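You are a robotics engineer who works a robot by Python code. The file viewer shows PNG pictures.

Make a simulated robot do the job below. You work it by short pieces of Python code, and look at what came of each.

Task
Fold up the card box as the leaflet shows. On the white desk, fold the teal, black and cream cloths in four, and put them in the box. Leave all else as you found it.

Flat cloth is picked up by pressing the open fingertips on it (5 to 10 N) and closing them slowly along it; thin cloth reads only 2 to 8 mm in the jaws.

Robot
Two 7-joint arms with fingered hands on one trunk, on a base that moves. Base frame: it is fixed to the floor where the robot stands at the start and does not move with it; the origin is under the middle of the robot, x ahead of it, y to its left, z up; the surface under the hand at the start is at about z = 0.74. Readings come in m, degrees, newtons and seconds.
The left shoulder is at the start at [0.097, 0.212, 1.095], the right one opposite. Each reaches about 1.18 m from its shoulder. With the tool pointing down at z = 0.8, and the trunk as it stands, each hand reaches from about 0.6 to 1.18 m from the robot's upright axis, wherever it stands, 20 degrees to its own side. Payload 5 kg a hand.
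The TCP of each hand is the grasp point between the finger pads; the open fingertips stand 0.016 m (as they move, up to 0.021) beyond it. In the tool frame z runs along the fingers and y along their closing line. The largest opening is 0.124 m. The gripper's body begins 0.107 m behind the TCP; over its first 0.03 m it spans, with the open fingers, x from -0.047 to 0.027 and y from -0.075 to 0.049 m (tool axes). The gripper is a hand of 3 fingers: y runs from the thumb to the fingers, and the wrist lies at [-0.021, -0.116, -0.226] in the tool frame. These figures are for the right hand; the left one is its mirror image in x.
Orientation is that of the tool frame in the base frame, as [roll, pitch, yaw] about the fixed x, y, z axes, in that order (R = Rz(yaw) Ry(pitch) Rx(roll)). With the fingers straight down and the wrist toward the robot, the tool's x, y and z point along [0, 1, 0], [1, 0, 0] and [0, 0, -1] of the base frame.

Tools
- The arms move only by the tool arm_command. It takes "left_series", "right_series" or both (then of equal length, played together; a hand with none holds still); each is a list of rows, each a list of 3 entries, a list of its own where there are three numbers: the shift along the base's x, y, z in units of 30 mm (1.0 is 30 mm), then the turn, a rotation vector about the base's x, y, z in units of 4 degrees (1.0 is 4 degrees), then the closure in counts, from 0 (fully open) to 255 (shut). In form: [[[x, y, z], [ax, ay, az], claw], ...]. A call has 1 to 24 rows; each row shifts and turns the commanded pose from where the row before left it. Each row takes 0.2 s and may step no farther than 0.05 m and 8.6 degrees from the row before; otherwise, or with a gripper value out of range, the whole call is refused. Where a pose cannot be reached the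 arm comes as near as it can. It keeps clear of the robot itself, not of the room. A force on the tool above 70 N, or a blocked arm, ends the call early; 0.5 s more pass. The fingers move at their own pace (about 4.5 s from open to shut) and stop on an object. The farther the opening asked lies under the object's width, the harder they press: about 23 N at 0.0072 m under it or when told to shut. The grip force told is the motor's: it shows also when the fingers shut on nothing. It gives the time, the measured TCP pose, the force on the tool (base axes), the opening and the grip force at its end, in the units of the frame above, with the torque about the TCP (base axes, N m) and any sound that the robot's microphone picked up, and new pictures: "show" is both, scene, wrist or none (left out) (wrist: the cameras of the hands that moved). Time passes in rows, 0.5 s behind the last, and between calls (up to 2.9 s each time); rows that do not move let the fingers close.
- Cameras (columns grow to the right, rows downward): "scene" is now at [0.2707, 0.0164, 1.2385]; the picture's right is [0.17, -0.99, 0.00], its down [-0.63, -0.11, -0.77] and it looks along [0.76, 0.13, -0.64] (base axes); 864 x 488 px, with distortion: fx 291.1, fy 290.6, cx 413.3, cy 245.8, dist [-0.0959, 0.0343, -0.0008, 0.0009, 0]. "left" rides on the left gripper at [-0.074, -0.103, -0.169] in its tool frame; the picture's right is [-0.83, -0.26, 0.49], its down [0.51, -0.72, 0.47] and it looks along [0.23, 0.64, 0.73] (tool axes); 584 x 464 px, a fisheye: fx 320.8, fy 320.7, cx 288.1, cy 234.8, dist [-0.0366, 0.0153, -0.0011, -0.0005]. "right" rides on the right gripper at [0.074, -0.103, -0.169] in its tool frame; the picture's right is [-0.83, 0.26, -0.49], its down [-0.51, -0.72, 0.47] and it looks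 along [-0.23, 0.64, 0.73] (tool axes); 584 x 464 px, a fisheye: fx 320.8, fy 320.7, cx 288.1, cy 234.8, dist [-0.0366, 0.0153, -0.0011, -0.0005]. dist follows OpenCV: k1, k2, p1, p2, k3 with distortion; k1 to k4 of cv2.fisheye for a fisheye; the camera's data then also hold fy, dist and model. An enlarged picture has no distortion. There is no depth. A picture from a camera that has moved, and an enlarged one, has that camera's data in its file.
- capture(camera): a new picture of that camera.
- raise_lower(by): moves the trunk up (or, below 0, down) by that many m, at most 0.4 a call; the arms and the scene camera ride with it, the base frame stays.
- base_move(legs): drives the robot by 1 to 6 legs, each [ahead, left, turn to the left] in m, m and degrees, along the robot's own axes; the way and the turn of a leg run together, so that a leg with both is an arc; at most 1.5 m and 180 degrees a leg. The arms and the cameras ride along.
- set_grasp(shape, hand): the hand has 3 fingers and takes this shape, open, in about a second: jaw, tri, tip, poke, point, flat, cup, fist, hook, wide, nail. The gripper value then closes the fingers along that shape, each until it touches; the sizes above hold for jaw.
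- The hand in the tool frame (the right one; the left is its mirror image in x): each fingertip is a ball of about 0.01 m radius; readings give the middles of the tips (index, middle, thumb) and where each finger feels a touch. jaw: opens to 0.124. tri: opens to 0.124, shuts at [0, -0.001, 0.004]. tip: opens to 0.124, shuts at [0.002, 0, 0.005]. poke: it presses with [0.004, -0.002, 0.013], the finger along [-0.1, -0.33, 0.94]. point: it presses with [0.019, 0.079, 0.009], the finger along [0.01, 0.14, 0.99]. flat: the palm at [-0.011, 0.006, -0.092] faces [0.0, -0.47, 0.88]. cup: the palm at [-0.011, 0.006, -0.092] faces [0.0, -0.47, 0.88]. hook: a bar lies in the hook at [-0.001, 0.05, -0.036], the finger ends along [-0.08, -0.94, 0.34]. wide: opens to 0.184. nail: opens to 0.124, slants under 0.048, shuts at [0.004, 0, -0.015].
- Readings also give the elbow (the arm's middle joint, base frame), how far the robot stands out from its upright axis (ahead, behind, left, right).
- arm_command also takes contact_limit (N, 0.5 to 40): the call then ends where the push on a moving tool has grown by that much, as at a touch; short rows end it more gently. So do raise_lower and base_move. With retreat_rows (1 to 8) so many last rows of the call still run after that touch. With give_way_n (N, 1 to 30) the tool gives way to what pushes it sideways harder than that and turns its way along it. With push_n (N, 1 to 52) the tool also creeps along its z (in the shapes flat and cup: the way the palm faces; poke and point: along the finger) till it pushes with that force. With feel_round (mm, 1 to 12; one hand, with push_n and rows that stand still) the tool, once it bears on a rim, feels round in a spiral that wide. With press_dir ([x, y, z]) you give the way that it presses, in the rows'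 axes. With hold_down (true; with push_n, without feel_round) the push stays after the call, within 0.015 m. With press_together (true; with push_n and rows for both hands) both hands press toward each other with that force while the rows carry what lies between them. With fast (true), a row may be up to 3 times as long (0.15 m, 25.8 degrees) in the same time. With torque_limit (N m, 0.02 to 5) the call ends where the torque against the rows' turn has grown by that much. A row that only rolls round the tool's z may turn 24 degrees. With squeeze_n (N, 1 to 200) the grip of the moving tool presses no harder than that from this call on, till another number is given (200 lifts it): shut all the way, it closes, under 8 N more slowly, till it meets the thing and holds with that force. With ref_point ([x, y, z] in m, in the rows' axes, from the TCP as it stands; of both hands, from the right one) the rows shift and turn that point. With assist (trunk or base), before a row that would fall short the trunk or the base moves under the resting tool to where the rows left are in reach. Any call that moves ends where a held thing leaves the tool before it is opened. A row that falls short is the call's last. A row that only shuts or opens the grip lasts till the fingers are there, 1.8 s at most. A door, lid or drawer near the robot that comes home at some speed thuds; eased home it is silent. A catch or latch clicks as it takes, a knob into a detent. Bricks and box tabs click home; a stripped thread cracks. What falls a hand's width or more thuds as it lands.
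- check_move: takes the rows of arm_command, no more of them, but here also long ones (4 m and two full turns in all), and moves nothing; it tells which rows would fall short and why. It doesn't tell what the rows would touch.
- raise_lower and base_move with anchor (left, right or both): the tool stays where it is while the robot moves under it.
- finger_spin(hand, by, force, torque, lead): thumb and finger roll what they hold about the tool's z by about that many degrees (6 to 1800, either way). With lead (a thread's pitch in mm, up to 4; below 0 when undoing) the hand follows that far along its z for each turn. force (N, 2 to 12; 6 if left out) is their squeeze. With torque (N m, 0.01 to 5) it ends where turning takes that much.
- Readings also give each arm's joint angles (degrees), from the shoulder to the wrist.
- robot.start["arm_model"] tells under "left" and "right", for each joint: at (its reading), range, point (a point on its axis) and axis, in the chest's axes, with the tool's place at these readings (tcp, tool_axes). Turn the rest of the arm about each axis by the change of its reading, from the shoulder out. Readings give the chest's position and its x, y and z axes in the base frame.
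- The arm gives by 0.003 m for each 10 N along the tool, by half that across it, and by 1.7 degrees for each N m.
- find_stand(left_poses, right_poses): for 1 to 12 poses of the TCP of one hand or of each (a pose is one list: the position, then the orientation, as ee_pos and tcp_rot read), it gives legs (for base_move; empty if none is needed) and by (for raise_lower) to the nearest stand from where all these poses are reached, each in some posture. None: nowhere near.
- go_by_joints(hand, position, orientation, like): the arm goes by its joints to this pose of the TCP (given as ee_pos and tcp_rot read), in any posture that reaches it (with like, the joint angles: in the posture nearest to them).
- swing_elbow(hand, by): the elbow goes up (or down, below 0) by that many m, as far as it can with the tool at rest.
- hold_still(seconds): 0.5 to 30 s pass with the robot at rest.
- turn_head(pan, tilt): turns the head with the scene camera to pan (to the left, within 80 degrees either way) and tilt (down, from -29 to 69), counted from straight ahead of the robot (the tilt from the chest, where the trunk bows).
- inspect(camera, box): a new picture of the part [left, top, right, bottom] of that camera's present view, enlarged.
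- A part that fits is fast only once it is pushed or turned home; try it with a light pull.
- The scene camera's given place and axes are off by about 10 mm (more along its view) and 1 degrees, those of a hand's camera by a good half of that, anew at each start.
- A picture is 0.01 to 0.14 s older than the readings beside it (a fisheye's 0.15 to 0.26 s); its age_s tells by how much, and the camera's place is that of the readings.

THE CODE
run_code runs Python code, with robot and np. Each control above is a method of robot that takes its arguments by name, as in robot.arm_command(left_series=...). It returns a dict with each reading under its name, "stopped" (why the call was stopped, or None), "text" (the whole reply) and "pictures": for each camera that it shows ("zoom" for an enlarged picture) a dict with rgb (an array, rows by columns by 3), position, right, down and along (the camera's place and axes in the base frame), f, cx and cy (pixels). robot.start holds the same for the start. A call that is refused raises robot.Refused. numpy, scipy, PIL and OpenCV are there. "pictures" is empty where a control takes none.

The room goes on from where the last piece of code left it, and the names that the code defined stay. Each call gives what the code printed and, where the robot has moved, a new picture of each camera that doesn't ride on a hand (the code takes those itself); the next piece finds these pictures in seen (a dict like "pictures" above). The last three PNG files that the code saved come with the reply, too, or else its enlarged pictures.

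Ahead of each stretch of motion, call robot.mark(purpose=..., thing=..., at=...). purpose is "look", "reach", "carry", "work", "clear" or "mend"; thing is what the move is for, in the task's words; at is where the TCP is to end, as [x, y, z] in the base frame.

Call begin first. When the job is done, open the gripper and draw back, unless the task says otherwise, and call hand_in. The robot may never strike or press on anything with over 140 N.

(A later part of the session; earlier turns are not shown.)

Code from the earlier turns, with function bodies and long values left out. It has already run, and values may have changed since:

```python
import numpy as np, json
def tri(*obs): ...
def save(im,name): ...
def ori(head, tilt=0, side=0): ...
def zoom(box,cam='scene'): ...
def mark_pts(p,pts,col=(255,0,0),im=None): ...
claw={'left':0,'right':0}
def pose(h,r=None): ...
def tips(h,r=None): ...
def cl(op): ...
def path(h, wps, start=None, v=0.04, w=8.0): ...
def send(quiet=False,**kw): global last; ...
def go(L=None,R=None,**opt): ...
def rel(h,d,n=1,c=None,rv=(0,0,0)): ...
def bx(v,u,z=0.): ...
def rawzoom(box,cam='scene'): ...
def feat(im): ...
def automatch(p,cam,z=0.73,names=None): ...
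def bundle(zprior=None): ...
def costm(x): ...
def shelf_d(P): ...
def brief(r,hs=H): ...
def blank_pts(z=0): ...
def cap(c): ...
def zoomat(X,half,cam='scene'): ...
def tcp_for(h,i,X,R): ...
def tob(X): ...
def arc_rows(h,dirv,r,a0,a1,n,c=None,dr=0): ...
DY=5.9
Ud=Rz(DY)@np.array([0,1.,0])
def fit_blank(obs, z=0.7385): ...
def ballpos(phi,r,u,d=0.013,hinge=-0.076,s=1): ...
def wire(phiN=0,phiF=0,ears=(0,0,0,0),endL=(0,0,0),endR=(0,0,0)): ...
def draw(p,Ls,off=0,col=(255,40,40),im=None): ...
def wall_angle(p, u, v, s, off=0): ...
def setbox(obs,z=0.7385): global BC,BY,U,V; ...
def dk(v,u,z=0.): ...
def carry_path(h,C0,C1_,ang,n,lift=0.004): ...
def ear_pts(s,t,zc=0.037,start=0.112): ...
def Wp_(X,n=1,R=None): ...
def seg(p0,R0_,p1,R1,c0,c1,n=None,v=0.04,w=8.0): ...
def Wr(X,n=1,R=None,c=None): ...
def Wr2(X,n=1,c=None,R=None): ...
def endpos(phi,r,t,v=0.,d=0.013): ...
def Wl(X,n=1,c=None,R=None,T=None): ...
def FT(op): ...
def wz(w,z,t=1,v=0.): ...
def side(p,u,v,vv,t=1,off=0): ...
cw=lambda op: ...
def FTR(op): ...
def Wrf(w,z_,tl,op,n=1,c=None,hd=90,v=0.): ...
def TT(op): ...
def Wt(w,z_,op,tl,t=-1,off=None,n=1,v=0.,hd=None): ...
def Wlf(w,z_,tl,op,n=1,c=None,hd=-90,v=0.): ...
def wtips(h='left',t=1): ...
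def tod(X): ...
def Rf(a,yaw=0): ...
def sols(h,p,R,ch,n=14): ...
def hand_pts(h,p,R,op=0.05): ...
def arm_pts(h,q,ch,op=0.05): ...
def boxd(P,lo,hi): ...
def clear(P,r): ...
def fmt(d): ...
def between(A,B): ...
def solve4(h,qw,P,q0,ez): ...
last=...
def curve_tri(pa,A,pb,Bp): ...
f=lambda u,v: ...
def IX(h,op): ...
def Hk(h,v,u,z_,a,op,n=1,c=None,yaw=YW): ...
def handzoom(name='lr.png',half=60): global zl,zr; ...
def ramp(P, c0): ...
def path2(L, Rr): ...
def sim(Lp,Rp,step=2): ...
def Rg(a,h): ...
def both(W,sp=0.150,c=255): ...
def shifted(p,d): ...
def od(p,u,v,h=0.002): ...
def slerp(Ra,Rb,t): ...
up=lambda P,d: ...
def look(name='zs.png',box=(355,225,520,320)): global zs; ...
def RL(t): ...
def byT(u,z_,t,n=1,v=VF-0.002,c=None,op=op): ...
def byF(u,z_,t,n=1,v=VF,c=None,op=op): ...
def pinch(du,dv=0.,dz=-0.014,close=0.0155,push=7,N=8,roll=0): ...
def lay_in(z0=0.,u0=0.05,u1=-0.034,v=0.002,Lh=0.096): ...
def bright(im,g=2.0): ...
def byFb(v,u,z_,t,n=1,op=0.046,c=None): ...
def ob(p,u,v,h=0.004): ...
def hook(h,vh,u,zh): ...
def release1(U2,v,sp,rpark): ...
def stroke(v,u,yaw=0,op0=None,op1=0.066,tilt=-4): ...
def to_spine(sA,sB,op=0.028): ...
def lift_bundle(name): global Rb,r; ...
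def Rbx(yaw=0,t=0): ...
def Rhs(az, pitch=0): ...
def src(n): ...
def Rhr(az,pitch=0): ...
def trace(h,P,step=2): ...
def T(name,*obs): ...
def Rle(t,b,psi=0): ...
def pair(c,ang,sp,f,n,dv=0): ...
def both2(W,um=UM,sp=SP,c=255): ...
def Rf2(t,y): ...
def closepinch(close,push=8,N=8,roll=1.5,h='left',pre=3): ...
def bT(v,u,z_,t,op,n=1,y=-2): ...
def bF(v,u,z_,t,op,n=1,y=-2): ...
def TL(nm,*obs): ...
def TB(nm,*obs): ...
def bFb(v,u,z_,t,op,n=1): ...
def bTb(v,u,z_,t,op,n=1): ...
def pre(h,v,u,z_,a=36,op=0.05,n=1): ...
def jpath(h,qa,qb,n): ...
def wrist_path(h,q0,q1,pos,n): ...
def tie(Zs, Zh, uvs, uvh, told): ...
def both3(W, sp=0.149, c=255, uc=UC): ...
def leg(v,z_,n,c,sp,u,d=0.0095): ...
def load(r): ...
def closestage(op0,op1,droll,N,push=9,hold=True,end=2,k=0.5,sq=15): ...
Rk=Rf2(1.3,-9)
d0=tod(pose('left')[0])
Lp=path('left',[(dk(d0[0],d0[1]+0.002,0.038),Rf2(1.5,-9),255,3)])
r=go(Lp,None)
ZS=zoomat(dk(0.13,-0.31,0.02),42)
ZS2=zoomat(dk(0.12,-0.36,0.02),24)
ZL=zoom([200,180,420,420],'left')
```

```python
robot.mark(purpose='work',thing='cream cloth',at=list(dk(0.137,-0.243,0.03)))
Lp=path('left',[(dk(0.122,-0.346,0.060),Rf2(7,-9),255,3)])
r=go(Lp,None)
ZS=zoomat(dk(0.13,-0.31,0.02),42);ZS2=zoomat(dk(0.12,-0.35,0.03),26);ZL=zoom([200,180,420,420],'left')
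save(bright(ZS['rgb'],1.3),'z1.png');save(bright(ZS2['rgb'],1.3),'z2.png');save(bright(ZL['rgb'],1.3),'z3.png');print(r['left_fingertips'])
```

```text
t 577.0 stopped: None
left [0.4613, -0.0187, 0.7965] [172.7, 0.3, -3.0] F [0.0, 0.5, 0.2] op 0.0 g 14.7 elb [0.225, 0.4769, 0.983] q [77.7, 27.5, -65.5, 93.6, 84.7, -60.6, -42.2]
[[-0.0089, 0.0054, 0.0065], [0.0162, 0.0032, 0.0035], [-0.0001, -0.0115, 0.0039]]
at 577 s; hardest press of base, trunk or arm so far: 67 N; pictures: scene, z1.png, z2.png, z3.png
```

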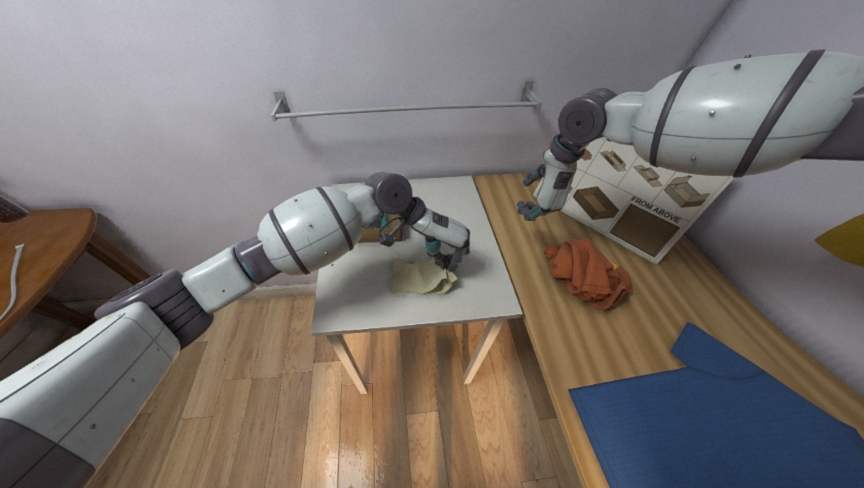

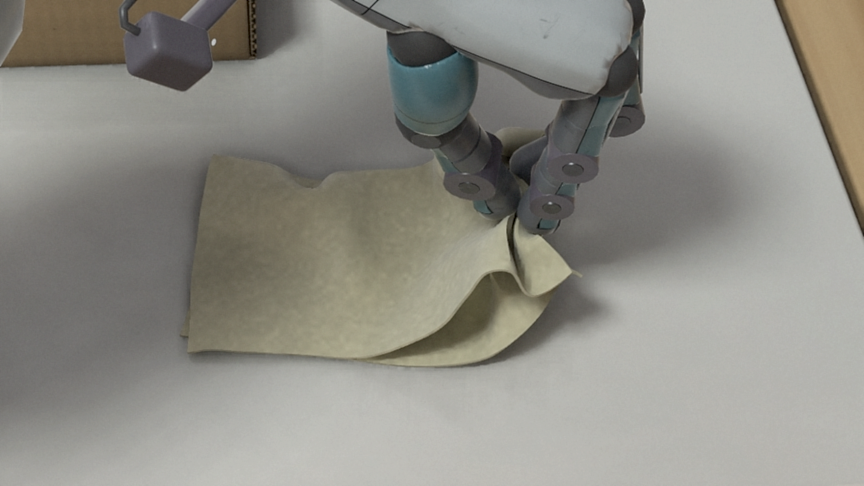

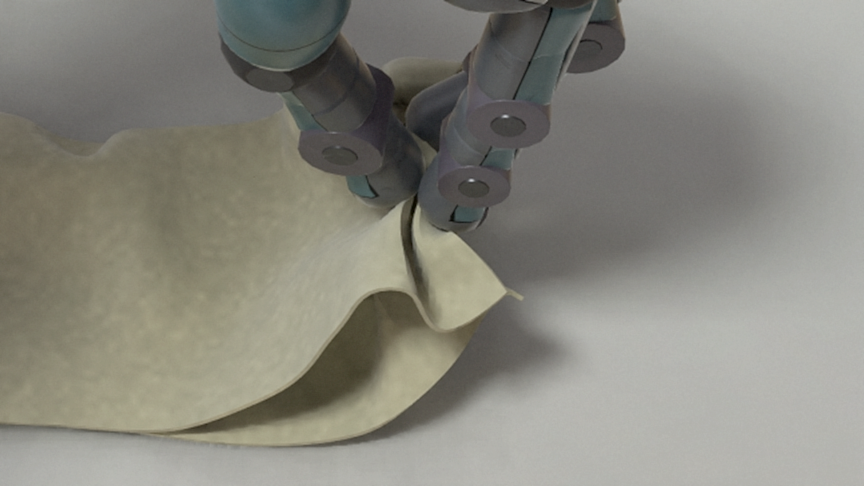

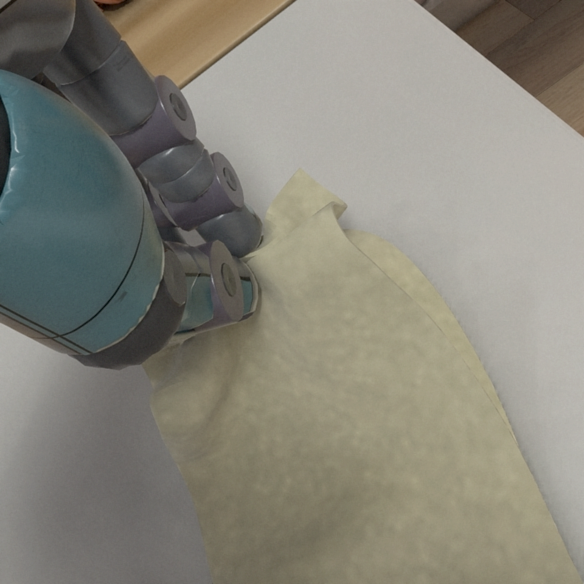

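```python
eF,eN,eL=od(ZS,211,155,.008),od(ZS,189,351,.004),od(ZS,181,334);print(eF,eN,eL)
em=(eF+(eN+eL)/2)/2;print(em)
ue=em[1];vm=em[0]
arc=[(-.120,.069,14,-8.5),(-.094,.068,23,-8),(-.071,.056,32,-7.5),(-.056,.043,38,-7),(-.049,.031,42,-7)]
Lp=path('left',[(dk(vm-0.003+du*0.13,ue+du,z_),Rf2(t,y),255,2) for du,z_,t,y in arc])
sim(Lp,None)
r=go(Lp,None)
ZS=zoomat(dk(0.13,-0.255,0.02),28);ZL=zoom([180,160,440,440],'left')
save(bright(ZS['rgb'],1.3),'z1.png');save(bright(ZL['rgb'],1.3),'z2.png')
```

```text
[ 0.2018 -0.2101] [ 0.094  -0.1942] [ 0.1045 -0.1909]
[ 0.1505 -0.2013]
{'l_desk': 0.01, 'l_box': 0.056} between 0.167 margin 43 {'left': [56.0, 32.0, -43.0, 83.0, 121.0, -61.0, -86.0], 'right': [128.0, 53.0, -115.0, 98.0, 96.0, -61.0, -144.0]}
t 579.5 stopped: None
left [0.4694, 0.079, 0.7674] [137.8, 0.0, -1.1] F [-0.2, 0.4, 0.9] op 0.0 g 15.4 elb [0.1049, 0.5211, 0.899] q [56.6, 32.4, -43.3, 83.5, 121.7, -60.3, -86.1]
at 579 s; hardest press of base, trunk or arm so far: 67 N; pictures: scene, z1.png, z2.png
```

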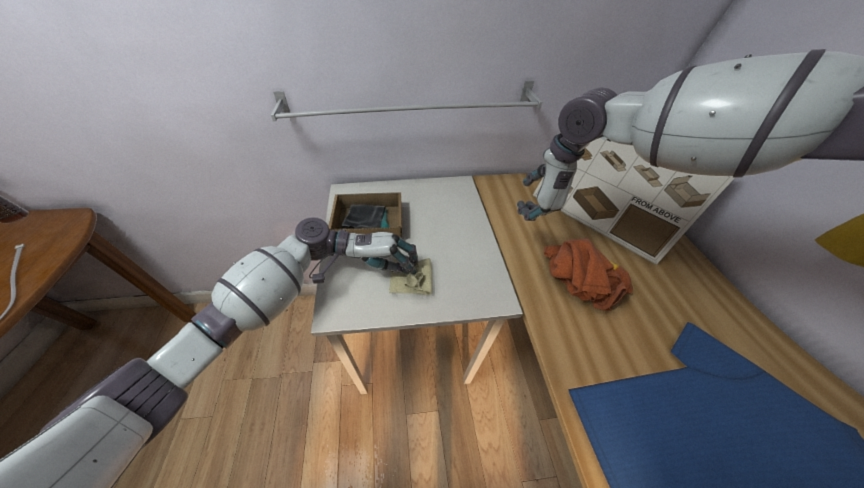

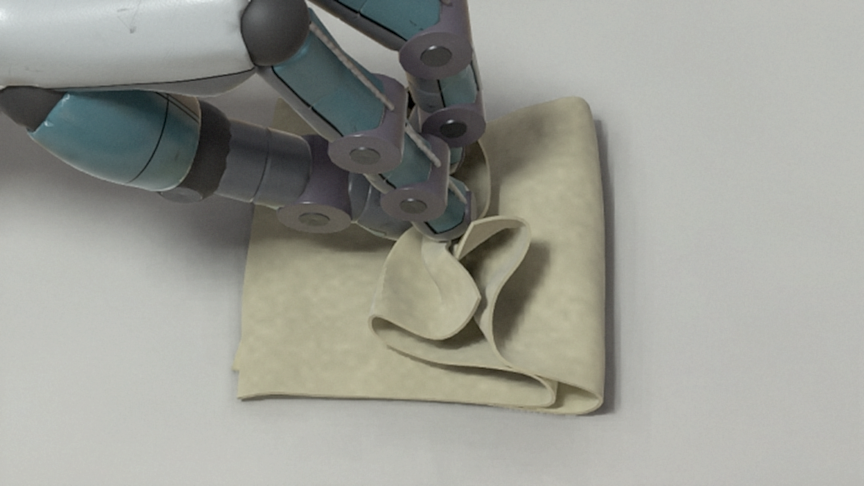

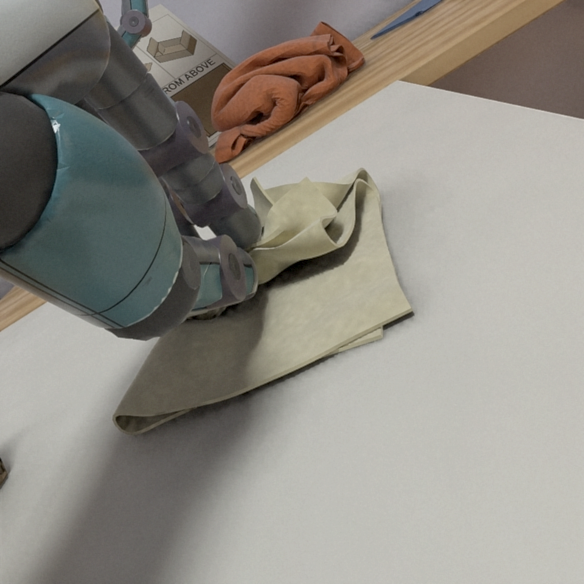

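```python
print([tod(t).round(4) for t in tips('left')],'spine',od(ZS,604,390,.008),od(ZS,590,110,.010),'inner',od(ZS,555,390,.008))
Lp=ramp(path('left',[bT(0.143,-0.237,0.023,36,0.02,3,-7),bT(0.145,-0.226,0.025,26,0.03,3,-7)]),255)
robot.mark(purpose='work',thing='cream cloth',at=list(Lp[-1][0]))
r=go(Lp,None)
print([tod(t).round(4) for t in tips('left')])
ZS=zoomat(dk(0.13,-0.255,0.02),28);ZL=zoom([180,160,440,440],'left')
save(bright(ZS['rgb'],1.3),'z1.png');save(bright(ZL['rgb'],1.3),'z2.png')
```

```text
[array([ 0.1312, -0.2572,  0.0303]), array([ 0.156 , -0.2564,  0.0305]), array([ 0.1411, -0.2439,  0.0203])] spine [ 0.0816 -0.3005] [ 0.1849 -0.31  ] inner [ 0.083  -0.2859]
t 581.1 stopped: None
left [0.471, 0.0802, 0.7749] [154.2, -0.3, -1.2] F [-0.4, 0.3, 0.5] op 0.0271 g 0.1 elb [0.14, 0.5459, 0.9451] q [64.9, 36.3, -52.7, 90.5, 106.9, -56.2, -69.1]
[array([ 0.1301, -0.2712,  0.0438]), array([ 0.1548, -0.2741,  0.0445]), array([ 0.1444, -0.2279,  0.0253])]
at 581 s; hardest press of base, trunk or arm so far: 67 N; pictures: scene, z1.png, z2.png
```

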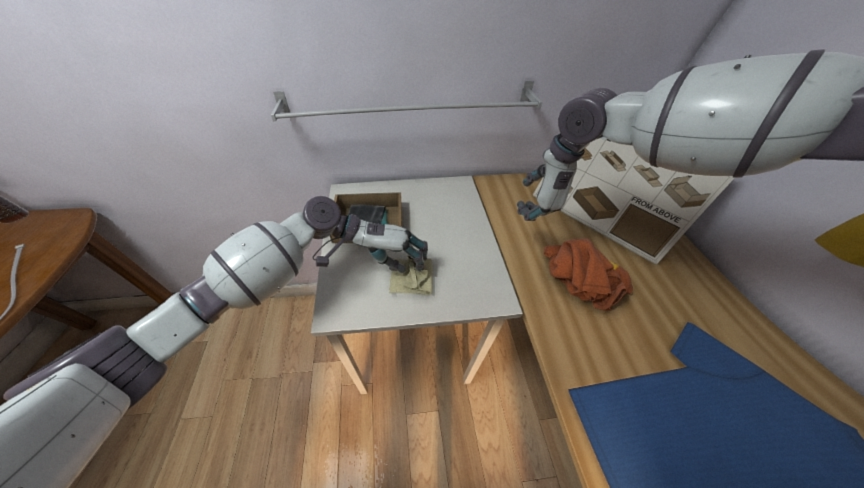

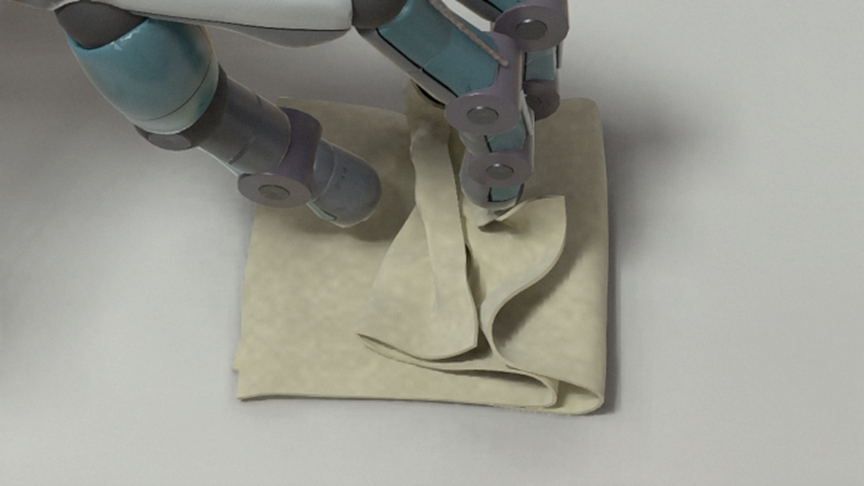

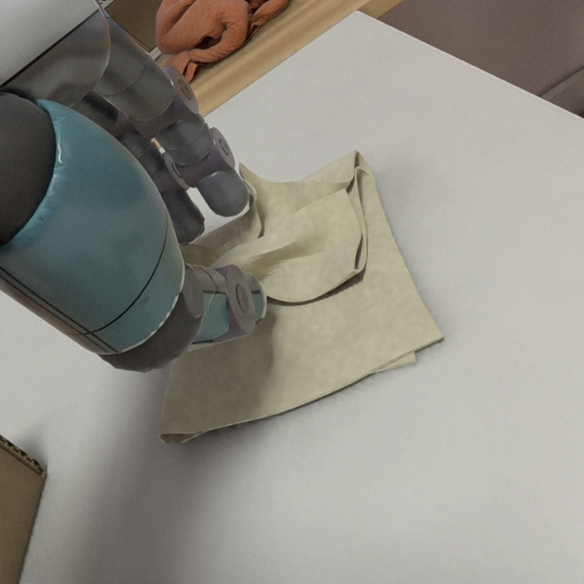

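```python
def TD(nm,*obs):
    X,e=tri(*obs);print(nm,tod(X).round(4),e);return X
TD('L4 corner',(ZS,565,197),(ZL,241,163));TD('L3 corner',(ZS,477,345),(ZL,347,190));TD('L3 hinge',(ZS,357,335),(ZL,356,268));TD('spine near',(ZS,600,390),(ZL,358,152));TD('L2 corner',(ZS,237,398),(ZL,444,338))
TD('index',(ZS,490,185),(ZL,224,192))
Rc=cap('right');ZR=zoomat(dk(0.14,-0.27,0.02),60,'right');save(bright(ZR['rgb'],1.3),'z1.png')
```

```text
L4 corner [ 0.1237 -0.2927  0.0442] [0.0029, 0.0029]
L3 corner [ 0.0896 -0.2623  0.0202] [0.0033, 0.0033]
L3 hinge [ 0.1027 -0.2275  0.0113] [0.0028, 0.0028]
spine near [ 0.075  -0.2973  0.0127] [0.0037, 0.0037]
L2 corner [ 0.0898 -0.1897  0.0022] [0.003, 0.003]
index [ 0.1324 -0.2713  0.0453] [0.0005, 0.0005]
at 582 s; hardest press of base, trunk or arm so far: 67 N; pictures: z1.png
```

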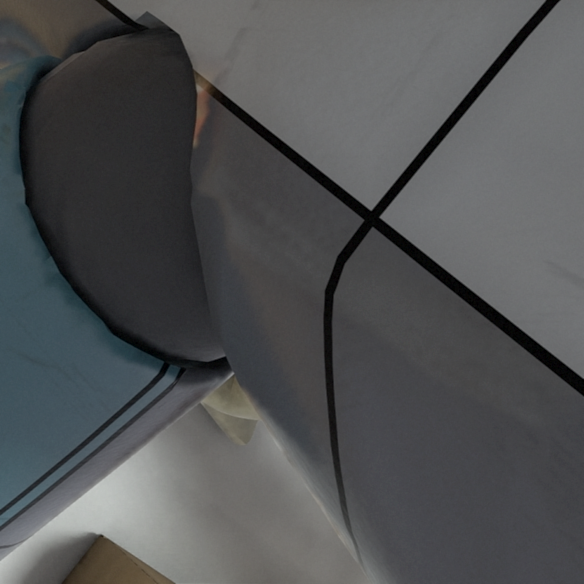

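```python
Lp=path('left',[bF(0.154,-0.286,0.040,14,0.03,2,-7),bF(0.153,-0.288,0.030,8,0.03,2,-7),bF(0.153,-0.255,0.029,4,0.03,3,-7),bF(0.153,-0.225,0.026,2,0.03,3,-7),bF(0.153,-0.197,0.026,2,0.03,3,-7),bF(0.155,-0.185,0.075,2,0.03,2,-7)])
sim(Lp,None)
r=go(Lp,None)
ZS=zoomat(dk(0.13,-0.255,0.02),28);ZL=zoom([150,130,410,410],'left')
save(bright(ZS['rgb'],1.3),'z1.png');save(bright(ZL['rgb'],1.3),'z2.png')
```

```text
{'l_desk': 0.015, 'l_box': 0.087} between 0.24 margin 46 {'left': [78.0, 43.0, -61.0, 98.0, 92.0, -66.0, -50.0], 'right': [128.0, 53.0, -115.0, 98.0, 96.0, -61.0, -144.0]}
t 585.0 stopped: None
left [0.4739, 0.1699, 0.8157] [178.0, 0.2, -0.8] F [0.1, 0.5, 0.0] op 0.029 g 0.0 elb [0.1712, 0.593, 1.031] q [77.8, 43.6, -61.9, 97.9, 92.1, -65.8, -49.7]
at 585 s; hardest press of base, trunk or arm so far: 67 N; pictures: scene, z1.png, z2.png
```

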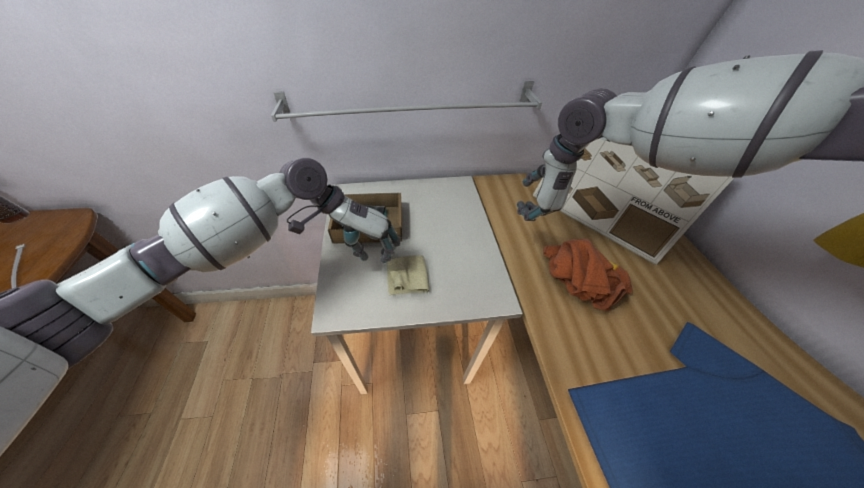

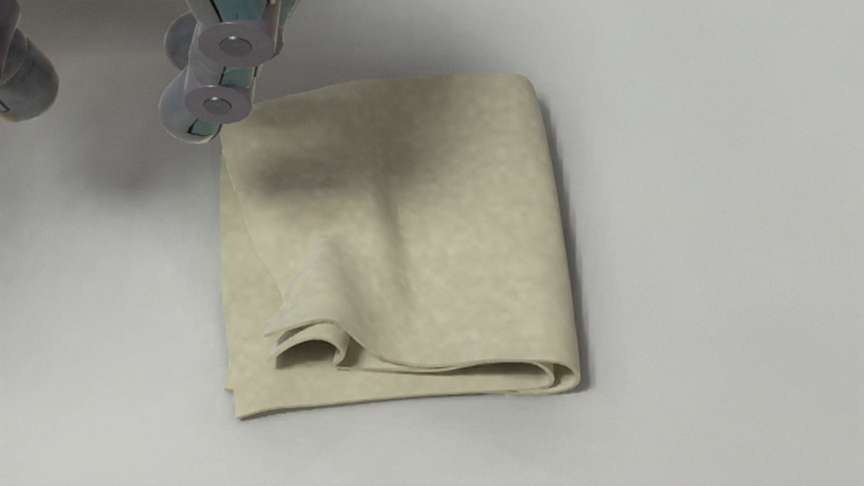

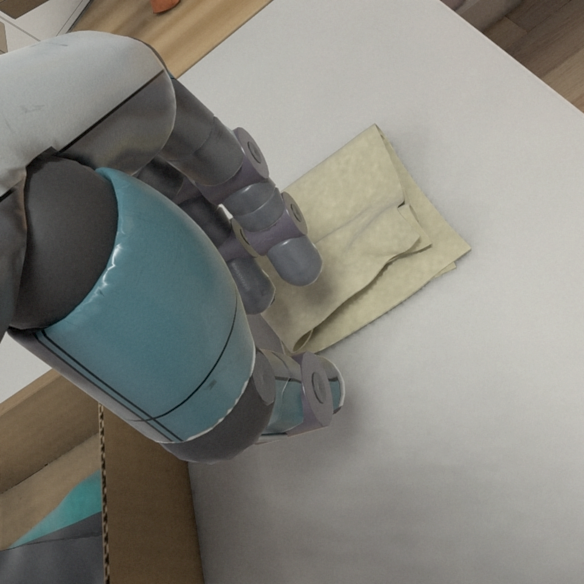

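```python
ZL=zoom([260,170,380,310],'left');save(bright(ZL['rgb'],1.3),'z2.png')
ZS=zoomat(dk(0.12,-0.235,0.01),16);save(bright(ZS['rgb'],1.2),'z1.png')
```

```text
at 585 s; hardest press of base, trunk or arm so far: 67 N; pictures: z2.png, z1.png
```

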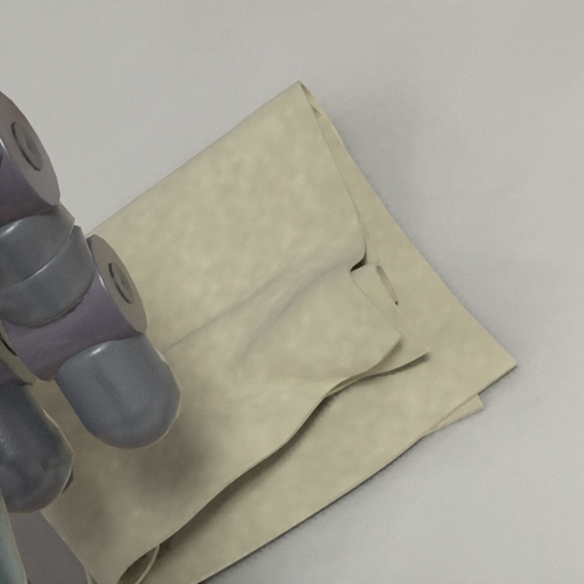

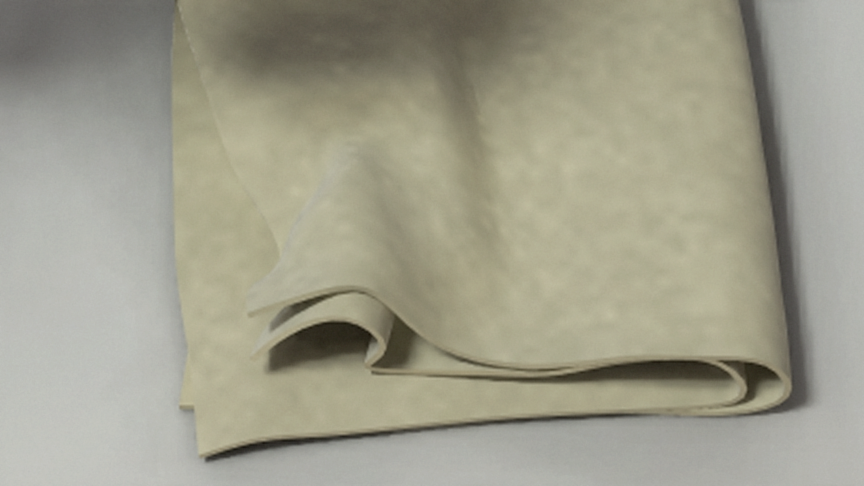

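```python
TD('L4',(ZS,249,315),(ZL,400,338));TD('L3',(ZS,252,358),(ZL,430,353));TD('L2',(ZS,202,456),(ZL,517,364));TD('L1',(ZS,180,406),(ZL,483,407));TD('arch top',(ZS,362,291),(ZL,352,270));TD('kink',(ZS,368,370),(ZL,397,303));TD('spine',(ZS,788,385),(ZL,301,82))
ZS=zoomat(dk(0.14,-0.245,0.01),28);print('far L',od(ZS,255,128,.014),'far R',od(ZS,560,100,.012));save(bright(ZS['rgb'],1.2),'z1.png')
```

```text
L4 [ 0.0992 -0.1999  0.022 ] [0.0022, 0.0022]
L3 [ 0.0962 -0.1994  0.0122] [0.0026, 0.0026]
L2 [ 0.0823 -0.1895  0.0046] [0.0025, 0.0025]
L1 [ 0.0936 -0.1862  0.0031] [0.0025, 0.0025]
arch top [ 0.0994 -0.2196  0.0261] [0.0023, 0.0023]
kink [ 0.0956 -0.2196  0.0066] [0.0023, 0.0023]
spine [ 0.0819 -0.2922  0.0138] [0.0015, 0.0015]
far L [ 0.1895 -0.1906] far R [ 0.193  -0.2899]
at 585 s; hardest press of base, trunk or arm so far: 67 N; pictures: z1.png
```

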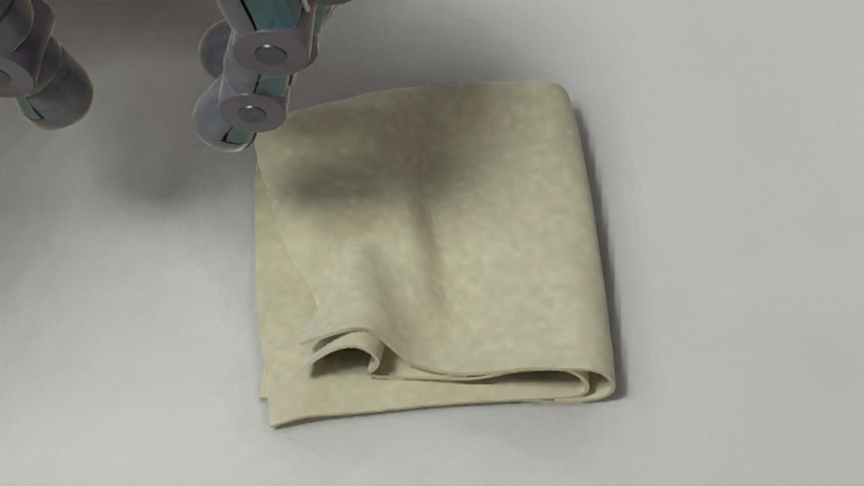

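```python
Rk=Rf2(-2,8);pk=dk(0.113,-0.253,0.022)
robot.mark(purpose='work',thing='cream cloth',at=list(dk(0.108,-0.226,0.018)))
Lp=path('left',[(dk(0.125,-0.235,0.07),Rk,cl(0.008),4),(pk+[0,0,0.02],Rk,cl(0.008),2),(pk,Rk,cl(0.008),2)])
r=go(Lp,None)
d=-Rk[:,1]*[1,1,0];d/=np.linalg.norm(d);c0=claw['left'];op1=0.062;c1=cl(op1);N=10;s=(op1-last['left_opening'])/2
rw=rel('left',[0,0,0],3,c0)
for k in range(1,N+1): rw+=rel('left',d*s/N,1,int(c0+(c1-c0)*k/N))
rw+=rel('left',[0,0,0],1,c1)
r=send(left_series=rw,push_n=5)
print([tod(t).round(4) for t in tips('left')])
d0=tod(pose('left')[0])
r=go(path('left',[(dk(d0[0],d0[1],0.045),Rk,None,2),(dk(0.15,-0.225,0.08),ori(DY-125,0),cl(0.05),5)]),None)
ZS=zoomat(dk(0.14,-0.245,0.01),28);ZL=zoom([190,130,430,370],'left')
save(bright(ZS['rgb'],1.2),'z1.png');save(bright(ZL['rgb'],1.3),'z2.png')
```

```text
t 587.0 stopped: None
left [0.4424, 0.0722, 0.7582] [-177.9, 0.2, 13.9] F [0.4, 0.1, 0.3] op 0.0101 g 5.0 elb [0.185, 0.5449, 0.9919] q [75.1, 36.8, -68.0, 102.9, 69.1, -58.8, -20.0]
t 588.0 stopped: stopped in row 3 (left hand): the held thing left the tool; the commanded pose is now the measured one
left [0.4427, 0.0725, 0.7566] [-177.9, 0.1, 13.9] F [0.2, 0.3, 0.1] op 0.0071 g 0.1 elb [0.184, 0.5448, 0.991] q [75.0, 36.8, -68.0, 102.8, 69.0, -58.7, -20.1]
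   stopped in row 3 (left hand) : the held thing left the tool; the commanded pose is now the measured one
[array([ 0.1058, -0.268 ,  0.0146]), array([ 0.1302, -0.2644,  0.0143]), array([ 0.1113, -0.2392,  0.0167])]
t 590.0 stopped: None
left [0.4761, 0.1047, 0.8163] [179.8, -0.3, -29.3] F [0.2, 0.2, -0.1] op 0.0483 g 0.0 elb [0.2381, 0.5111, 1.0333] q [84.0, 32.0, -66.6, 87.7, 97.8, -80.5, -72.1]
at 590 s; hardest press of base, trunk or arm so far: 67 N; pictures: scene, z1.png, z2.png
```

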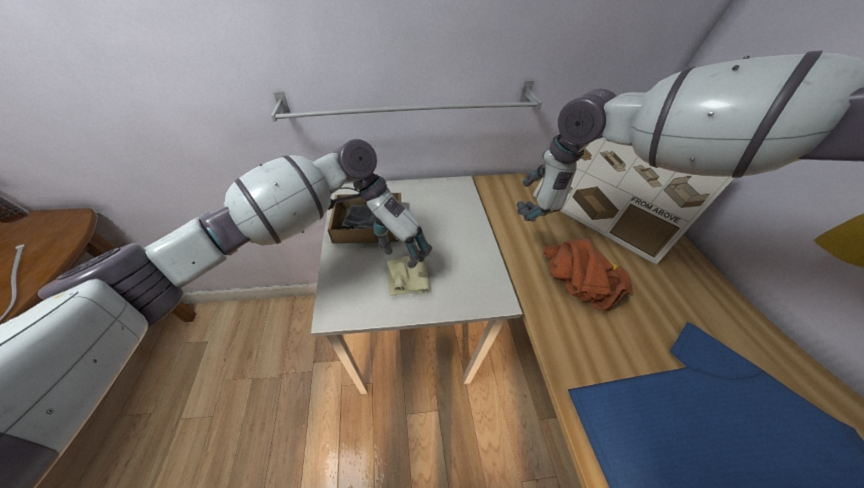

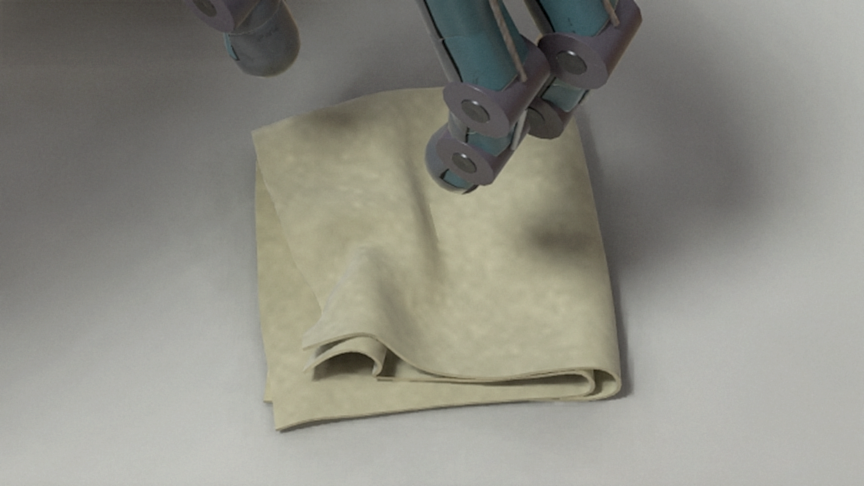

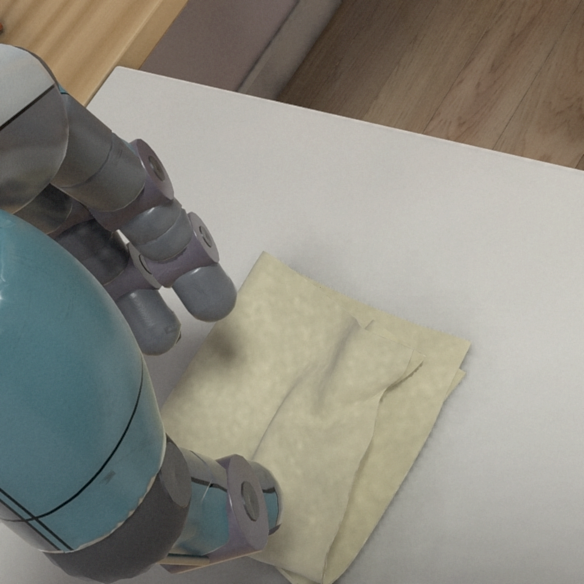

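```python
robot.mark(purpose='mend',thing='cream cloth',at=list(dk(0.108,-0.226,0.018)))
c0=cl(0.014);pk=dk(0.114,-0.256,0.020)
Lp=path('left',[(dk(0.12,-0.25,0.06),Rk,c0,6),(pk+[0,0,0.02],Rk,c0,2),(pk,Rk,c0,2)])
r=go(Lp,None)
d=-Rk[:,1]*[1,1,0];d/=np.linalg.norm(d);op1=0.066;c1=cl(op1);N=10;s=(op1-last['left_opening'])/2
rw=rel('left',[0,0,0],4,c0)
for k in range(1,N+1): rw+=rel('left',d*s/N,1,int(c0+(c1-c0)*k/N))
rw+=rel('left',[0,0,0],1,c1)
r=send(left_series=rw,push_n=5)
print([tod(t).round(4) for t in tips('left')])
if not r['stopped']:
    d0=tod(pose('left')[0])
    r=go(path('left',[(dk(d0[0],d0[1],0.045),Rk,None,2),(dk(0.15,-0.225,0.08),ori(DY-125,0),cl(0.05),5)]),None)
ZS=zoomat(dk(0.14,-0.245,0.01),28);ZL=zoom([190,130,430,370],'left')
save(bright(ZS['rgb'],1.2),'z1.png');save(bright(ZL['rgb'],1.3),'z2.png')
```

```text
t 592.4 stopped: None
left [0.4438, 0.0699, 0.7558] [-178.0, 0.3, 14.0] F [0.3, 0.5, 0.3] op 0.012 g 0.1 elb [0.1889, 0.545, 0.996] q [76.0, 36.8, -69.3, 102.4, 69.5, -57.8, -19.6]
t 595.9 stopped: None
left [0.438, 0.0949, 0.7541] [-178.6, 0.1, 14.1] F [0.5, -0.8, 5.6] op 0.0695 g 0.1 elb [0.1732, 0.5659, 0.9989] q [74.8, 39.7, -68.5, 103.9, 70.8, -56.7, -21.6]
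[array([ 0.1084, -0.276 ,  0.0109]), array([ 0.1316, -0.2741,  0.0113]), array([ 0.1055, -0.1873,  0.0156])]
t 598.0 stopped: None
left [0.476, 0.1055, 0.814] [-179.4, 0.0, -29.4] F [0.1, 0.6, -0.1] op 0.0506 g 0.0 elb [0.241, 0.511, 1.038] q [84.8, 32.1, -68.0, 87.8, 97.8, -80.0, -71.8]
at 598 s; hardest press of base, trunk or arm so far: 67 N; pictures: scene, z1.png, z2.png
```

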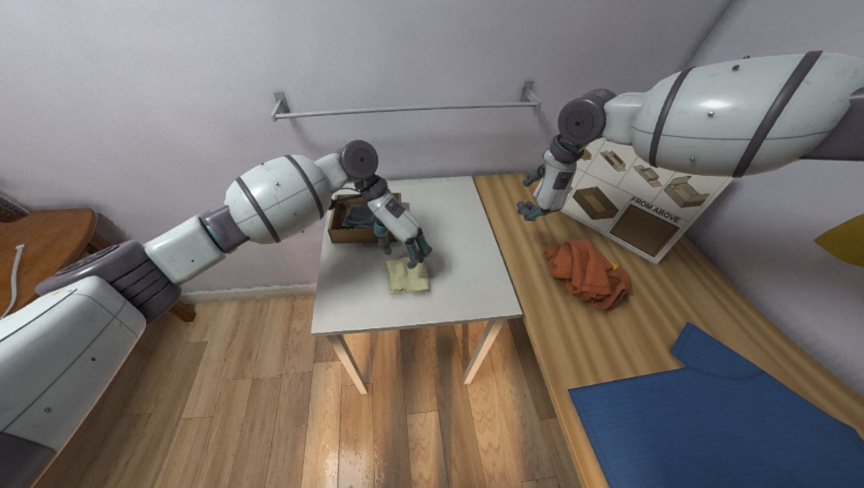

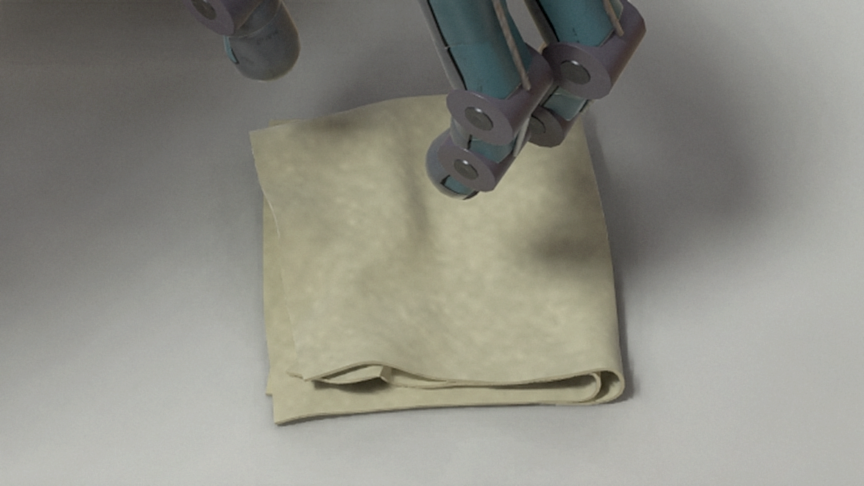

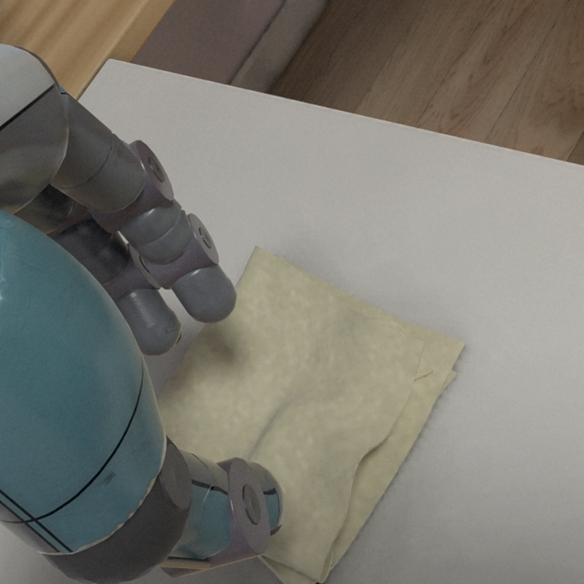

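```python
print('far',od(ZS,250,131,.014),od(ZS,340,111,.014),od(ZS,420,96,.014),'near',od(ZS,275,422,.004),od(ZS,622,395,.006))
Rq=ori(DY+180-1,3.5)
Lp=path('left',[(dk(0.180,-0.238,0.046),Rq,cl(0.041),8)])
sim(Lp,None)
robot.mark(purpose='reach',thing='cream cloth',at=list(Lp[-1][0]))
r=go(Lp,None)
print([tod(t).round(4) for t in tips('left')])
ZS=zoomat(dk(0.14,-0.245,0.01),28);ZL=zoom([160,140,440,420],'left')
save(bright(ZS['rgb'],1.2),'z1.png');save(bright(ZL['rgb'],1.3),'z2.png')
```

```text
far [ 0.1887 -0.1877] [ 0.194 -0.217] [ 0.1977 -0.2432] near [ 0.0867 -0.1909] [ 0.0849 -0.2948]
{'l_desk': 0.03, 'l_box': 0.021, 'l_rail': 0.119} between 0.236 margin 7 {'left': [93.0, 15.0, -80.0, 61.0, 100.0, -108.0, -126.0], 'right': [128.0, 53.0, -115.0, 98.0, 96.0, -61.0, -144.0]}
t 600.1 stopped: None
left [0.5076, 0.0948, 0.7833] [176.5, 0.3, -85.0] F [0.3, 0.1, 0.1] op 0.0426 g 0.1 elb [0.312, 0.374, 1.0759] q [94.2, 14.8, -81.5, 61.0, 101.8, -107.5, -126.1]
[array([ 0.1505, -0.2297,  0.0434]), array([ 0.1494, -0.2525,  0.0447]), array([ 0.2101, -0.2379,  0.0425])]
at 600 s; hardest press of base, trunk or arm so far: 67 N; pictures: scene, z1.png, z2.png
```

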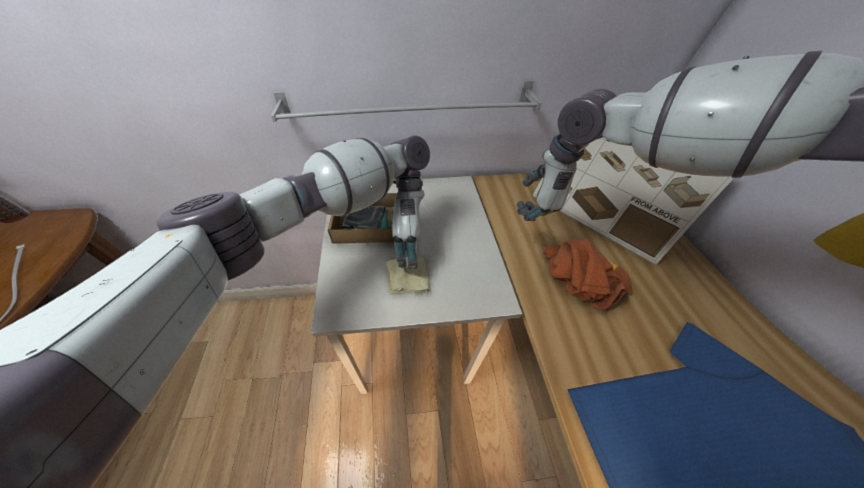

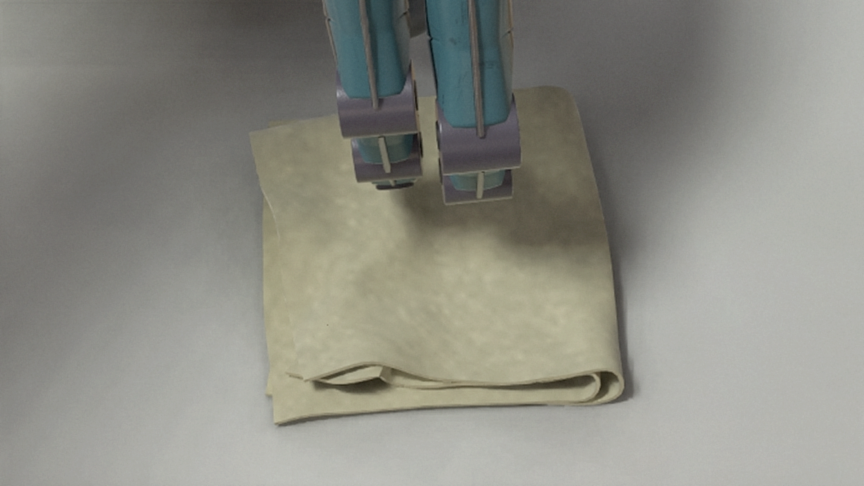

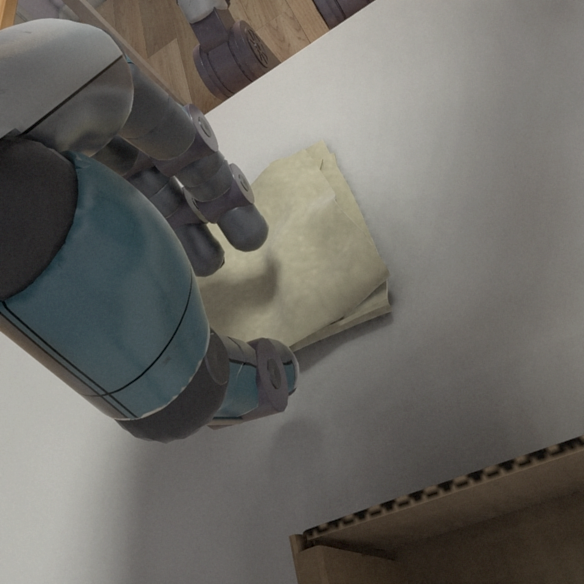

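```python
print('lower fold',od(ZL,297,351,.005),od(ZL,345,329,.005),od(ZL,390,311,.005),'upper',od(ZL,295,343,.013),od(ZL,345,315,.013))
Lp=path('left',[(dk(0.183,-0.238,0.032),Rq,None,1),(dk(0.183,-0.238,0.020),Rq,None,2)])
robot.mark(purpose='reach',thing='cream cloth',at=list(dk(0.162,-0.238,0.015)))
r=go(Lp,None)
p,R=pose('left');d=R[:,1]*[1,1,0];d/=np.linalg.norm(d);c0=claw['left'];N=8
rw=rel('left',[0,0,0],4,c0)
for k in range(1,N+1): rw+=rel('left',d*0.021/N,1,int(c0+(255-c0)*k/N),-R[:,0]*2.0/N)
rw+=rel('left',[0,0,0],2,255)
r=send(left_series=rw,push_n=8,squeeze_n=15)
d0=tod(pose('left')[0]);print(d0,r['left_fingertips'])
ZL0=zoom([180,160,420,400],'left');save(bright(ZL0['rgb'],1.3),'z1.png')
if not r['stopped']:
    robot.mark(purpose='carry',thing='cream cloth',at=list(bx(0,0.03,0.05)))
    r=go(path('left',[(dk(d0[0]-0.004,d0[1],0.045),Rq,255,3)]),None)
ZS=zoomat(dk(0.14,-0.245,0.02),28);ZL=zoom([180,160,420,400],'left')
save(bright(ZS['rgb'],1.2),'z2.png');save(bright(ZL['rgb'],1.3),'z3.png')
```

```text
lower fold [ 0.1916 -0.2366] [ 0.1928 -0.2128] [ 0.1949 -0.192 ] upper [ 0.1921 -0.2335] [ 0.1914 -0.2087]
t 601.0 stopped: None
left [0.5098, 0.0957, 0.7556] [176.4, -0.1, -85.0] F [0.3, 0.5, 0.2] op 0.0426 g 0.0 elb [0.3079, 0.3651, 1.063] q [92.7, 13.8, -81.7, 58.0, 100.2, -106.4, -128.7]
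t 604.2 stopped: None
left [0.489, 0.0946, 0.7508] [174.8, 0.2, -84.8] F [0.9, 1.8, 8.3] op 0.0164 g 15.2 elb [0.3031, 0.3729, 1.0541] q [91.3, 14.8, -81.1, 60.8, 100.8, -106.9, -126.6]
   left_mean force : [1.8, 0.84, 7.85]
   left_touch : [None, None, [-0.0053, -0.012, 0.0135]]
   right_mean force : [-0.48, -0.39, 0.16]
[ 0.1616 -0.2363  0.0143] [[-0.0078, 0.0127, 0.0028], [0.0149, 0.0139, 0.0015], [-0.0005, -0.0096, -0.0001]]
t 605.3 stopped: None
left [0.4849, 0.0932, 0.7782] [176.5, -0.2, -85.4] F [0.5, 0.8, -0.3] op 0.009 g 14.8 elb [0.308, 0.392, 1.0771] q [94.5, 17.1, -84.2, 66.4, 104.2, -104.6, -124.1]
at 605 s; hardest press of base, trunk or arm so far: 67 N; pictures: scene, z1.png, z2.png, z3.png
```

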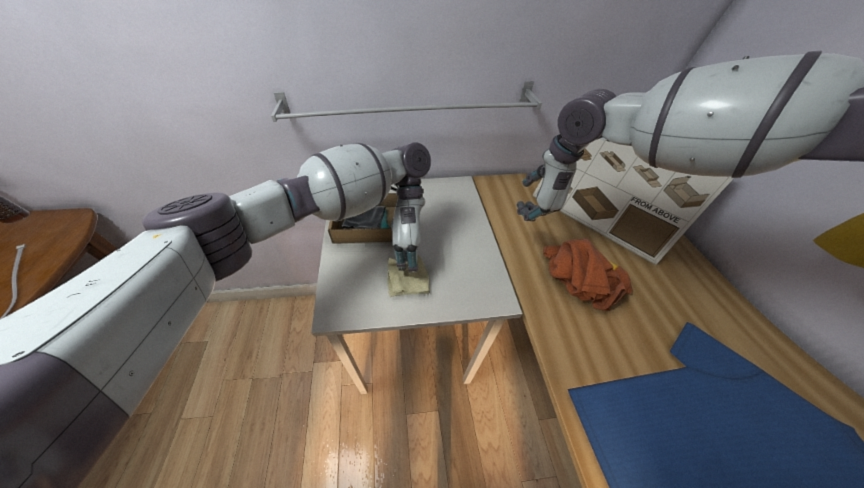

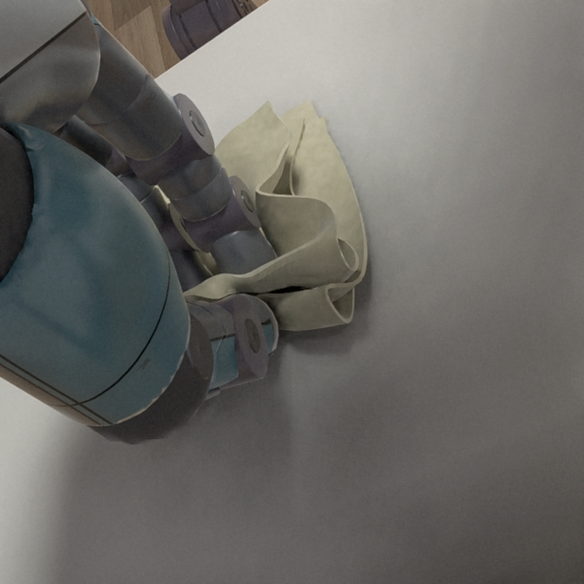

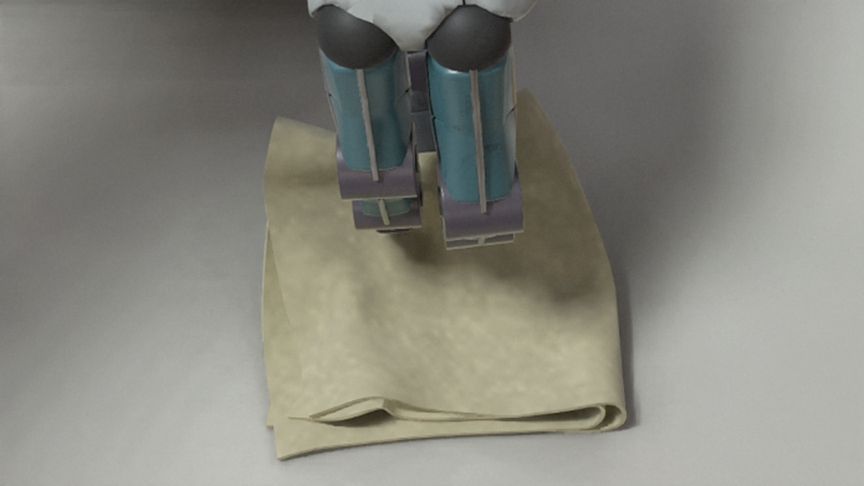

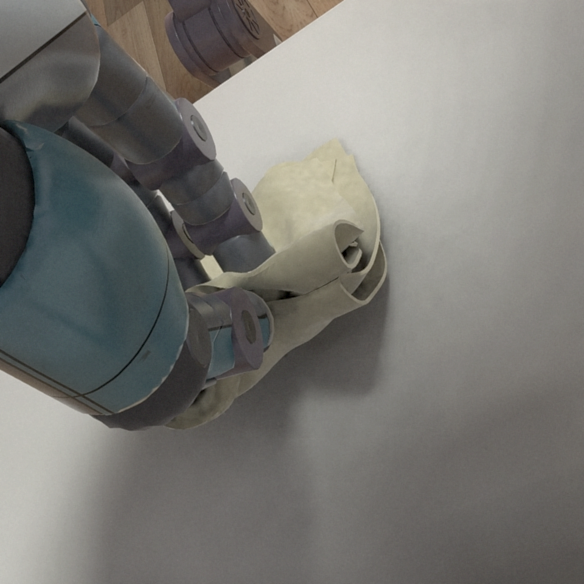

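```python
Lp=path('left',[(dk(0.148,-0.236,0.075),Rq,255,2),(dk(0.130,-0.235,0.103),Rq,255,2),(dk(0.127,-0.231,0.135),ori(DY+190,1),255,2)])
r=go(Lp,None)
ZS=zoomat(dk(0.12,-0.23,0.07),34);ZL=zoom([180,160,420,400],'left')
save(bright(ZS['rgb'],1.2),'z1.png');save(bright(ZL['rgb'],1.3),'z2.png')
```

```text
t 607.6 stopped: None
left [0.4534, 0.0971, 0.8722] [178.8, 0.1, -74.0] F [0.0, 0.4, -0.2] op 0.0057 g 15.0 elb [0.3029, 0.4579, 1.1251] q [99.7, 25.3, -83.4, 82.4, 111.8, -98.6, -105.4]
at 608 s; hardest press of base, trunk or arm so far: 67 N; pictures: scene, z1.png, z2.png
```

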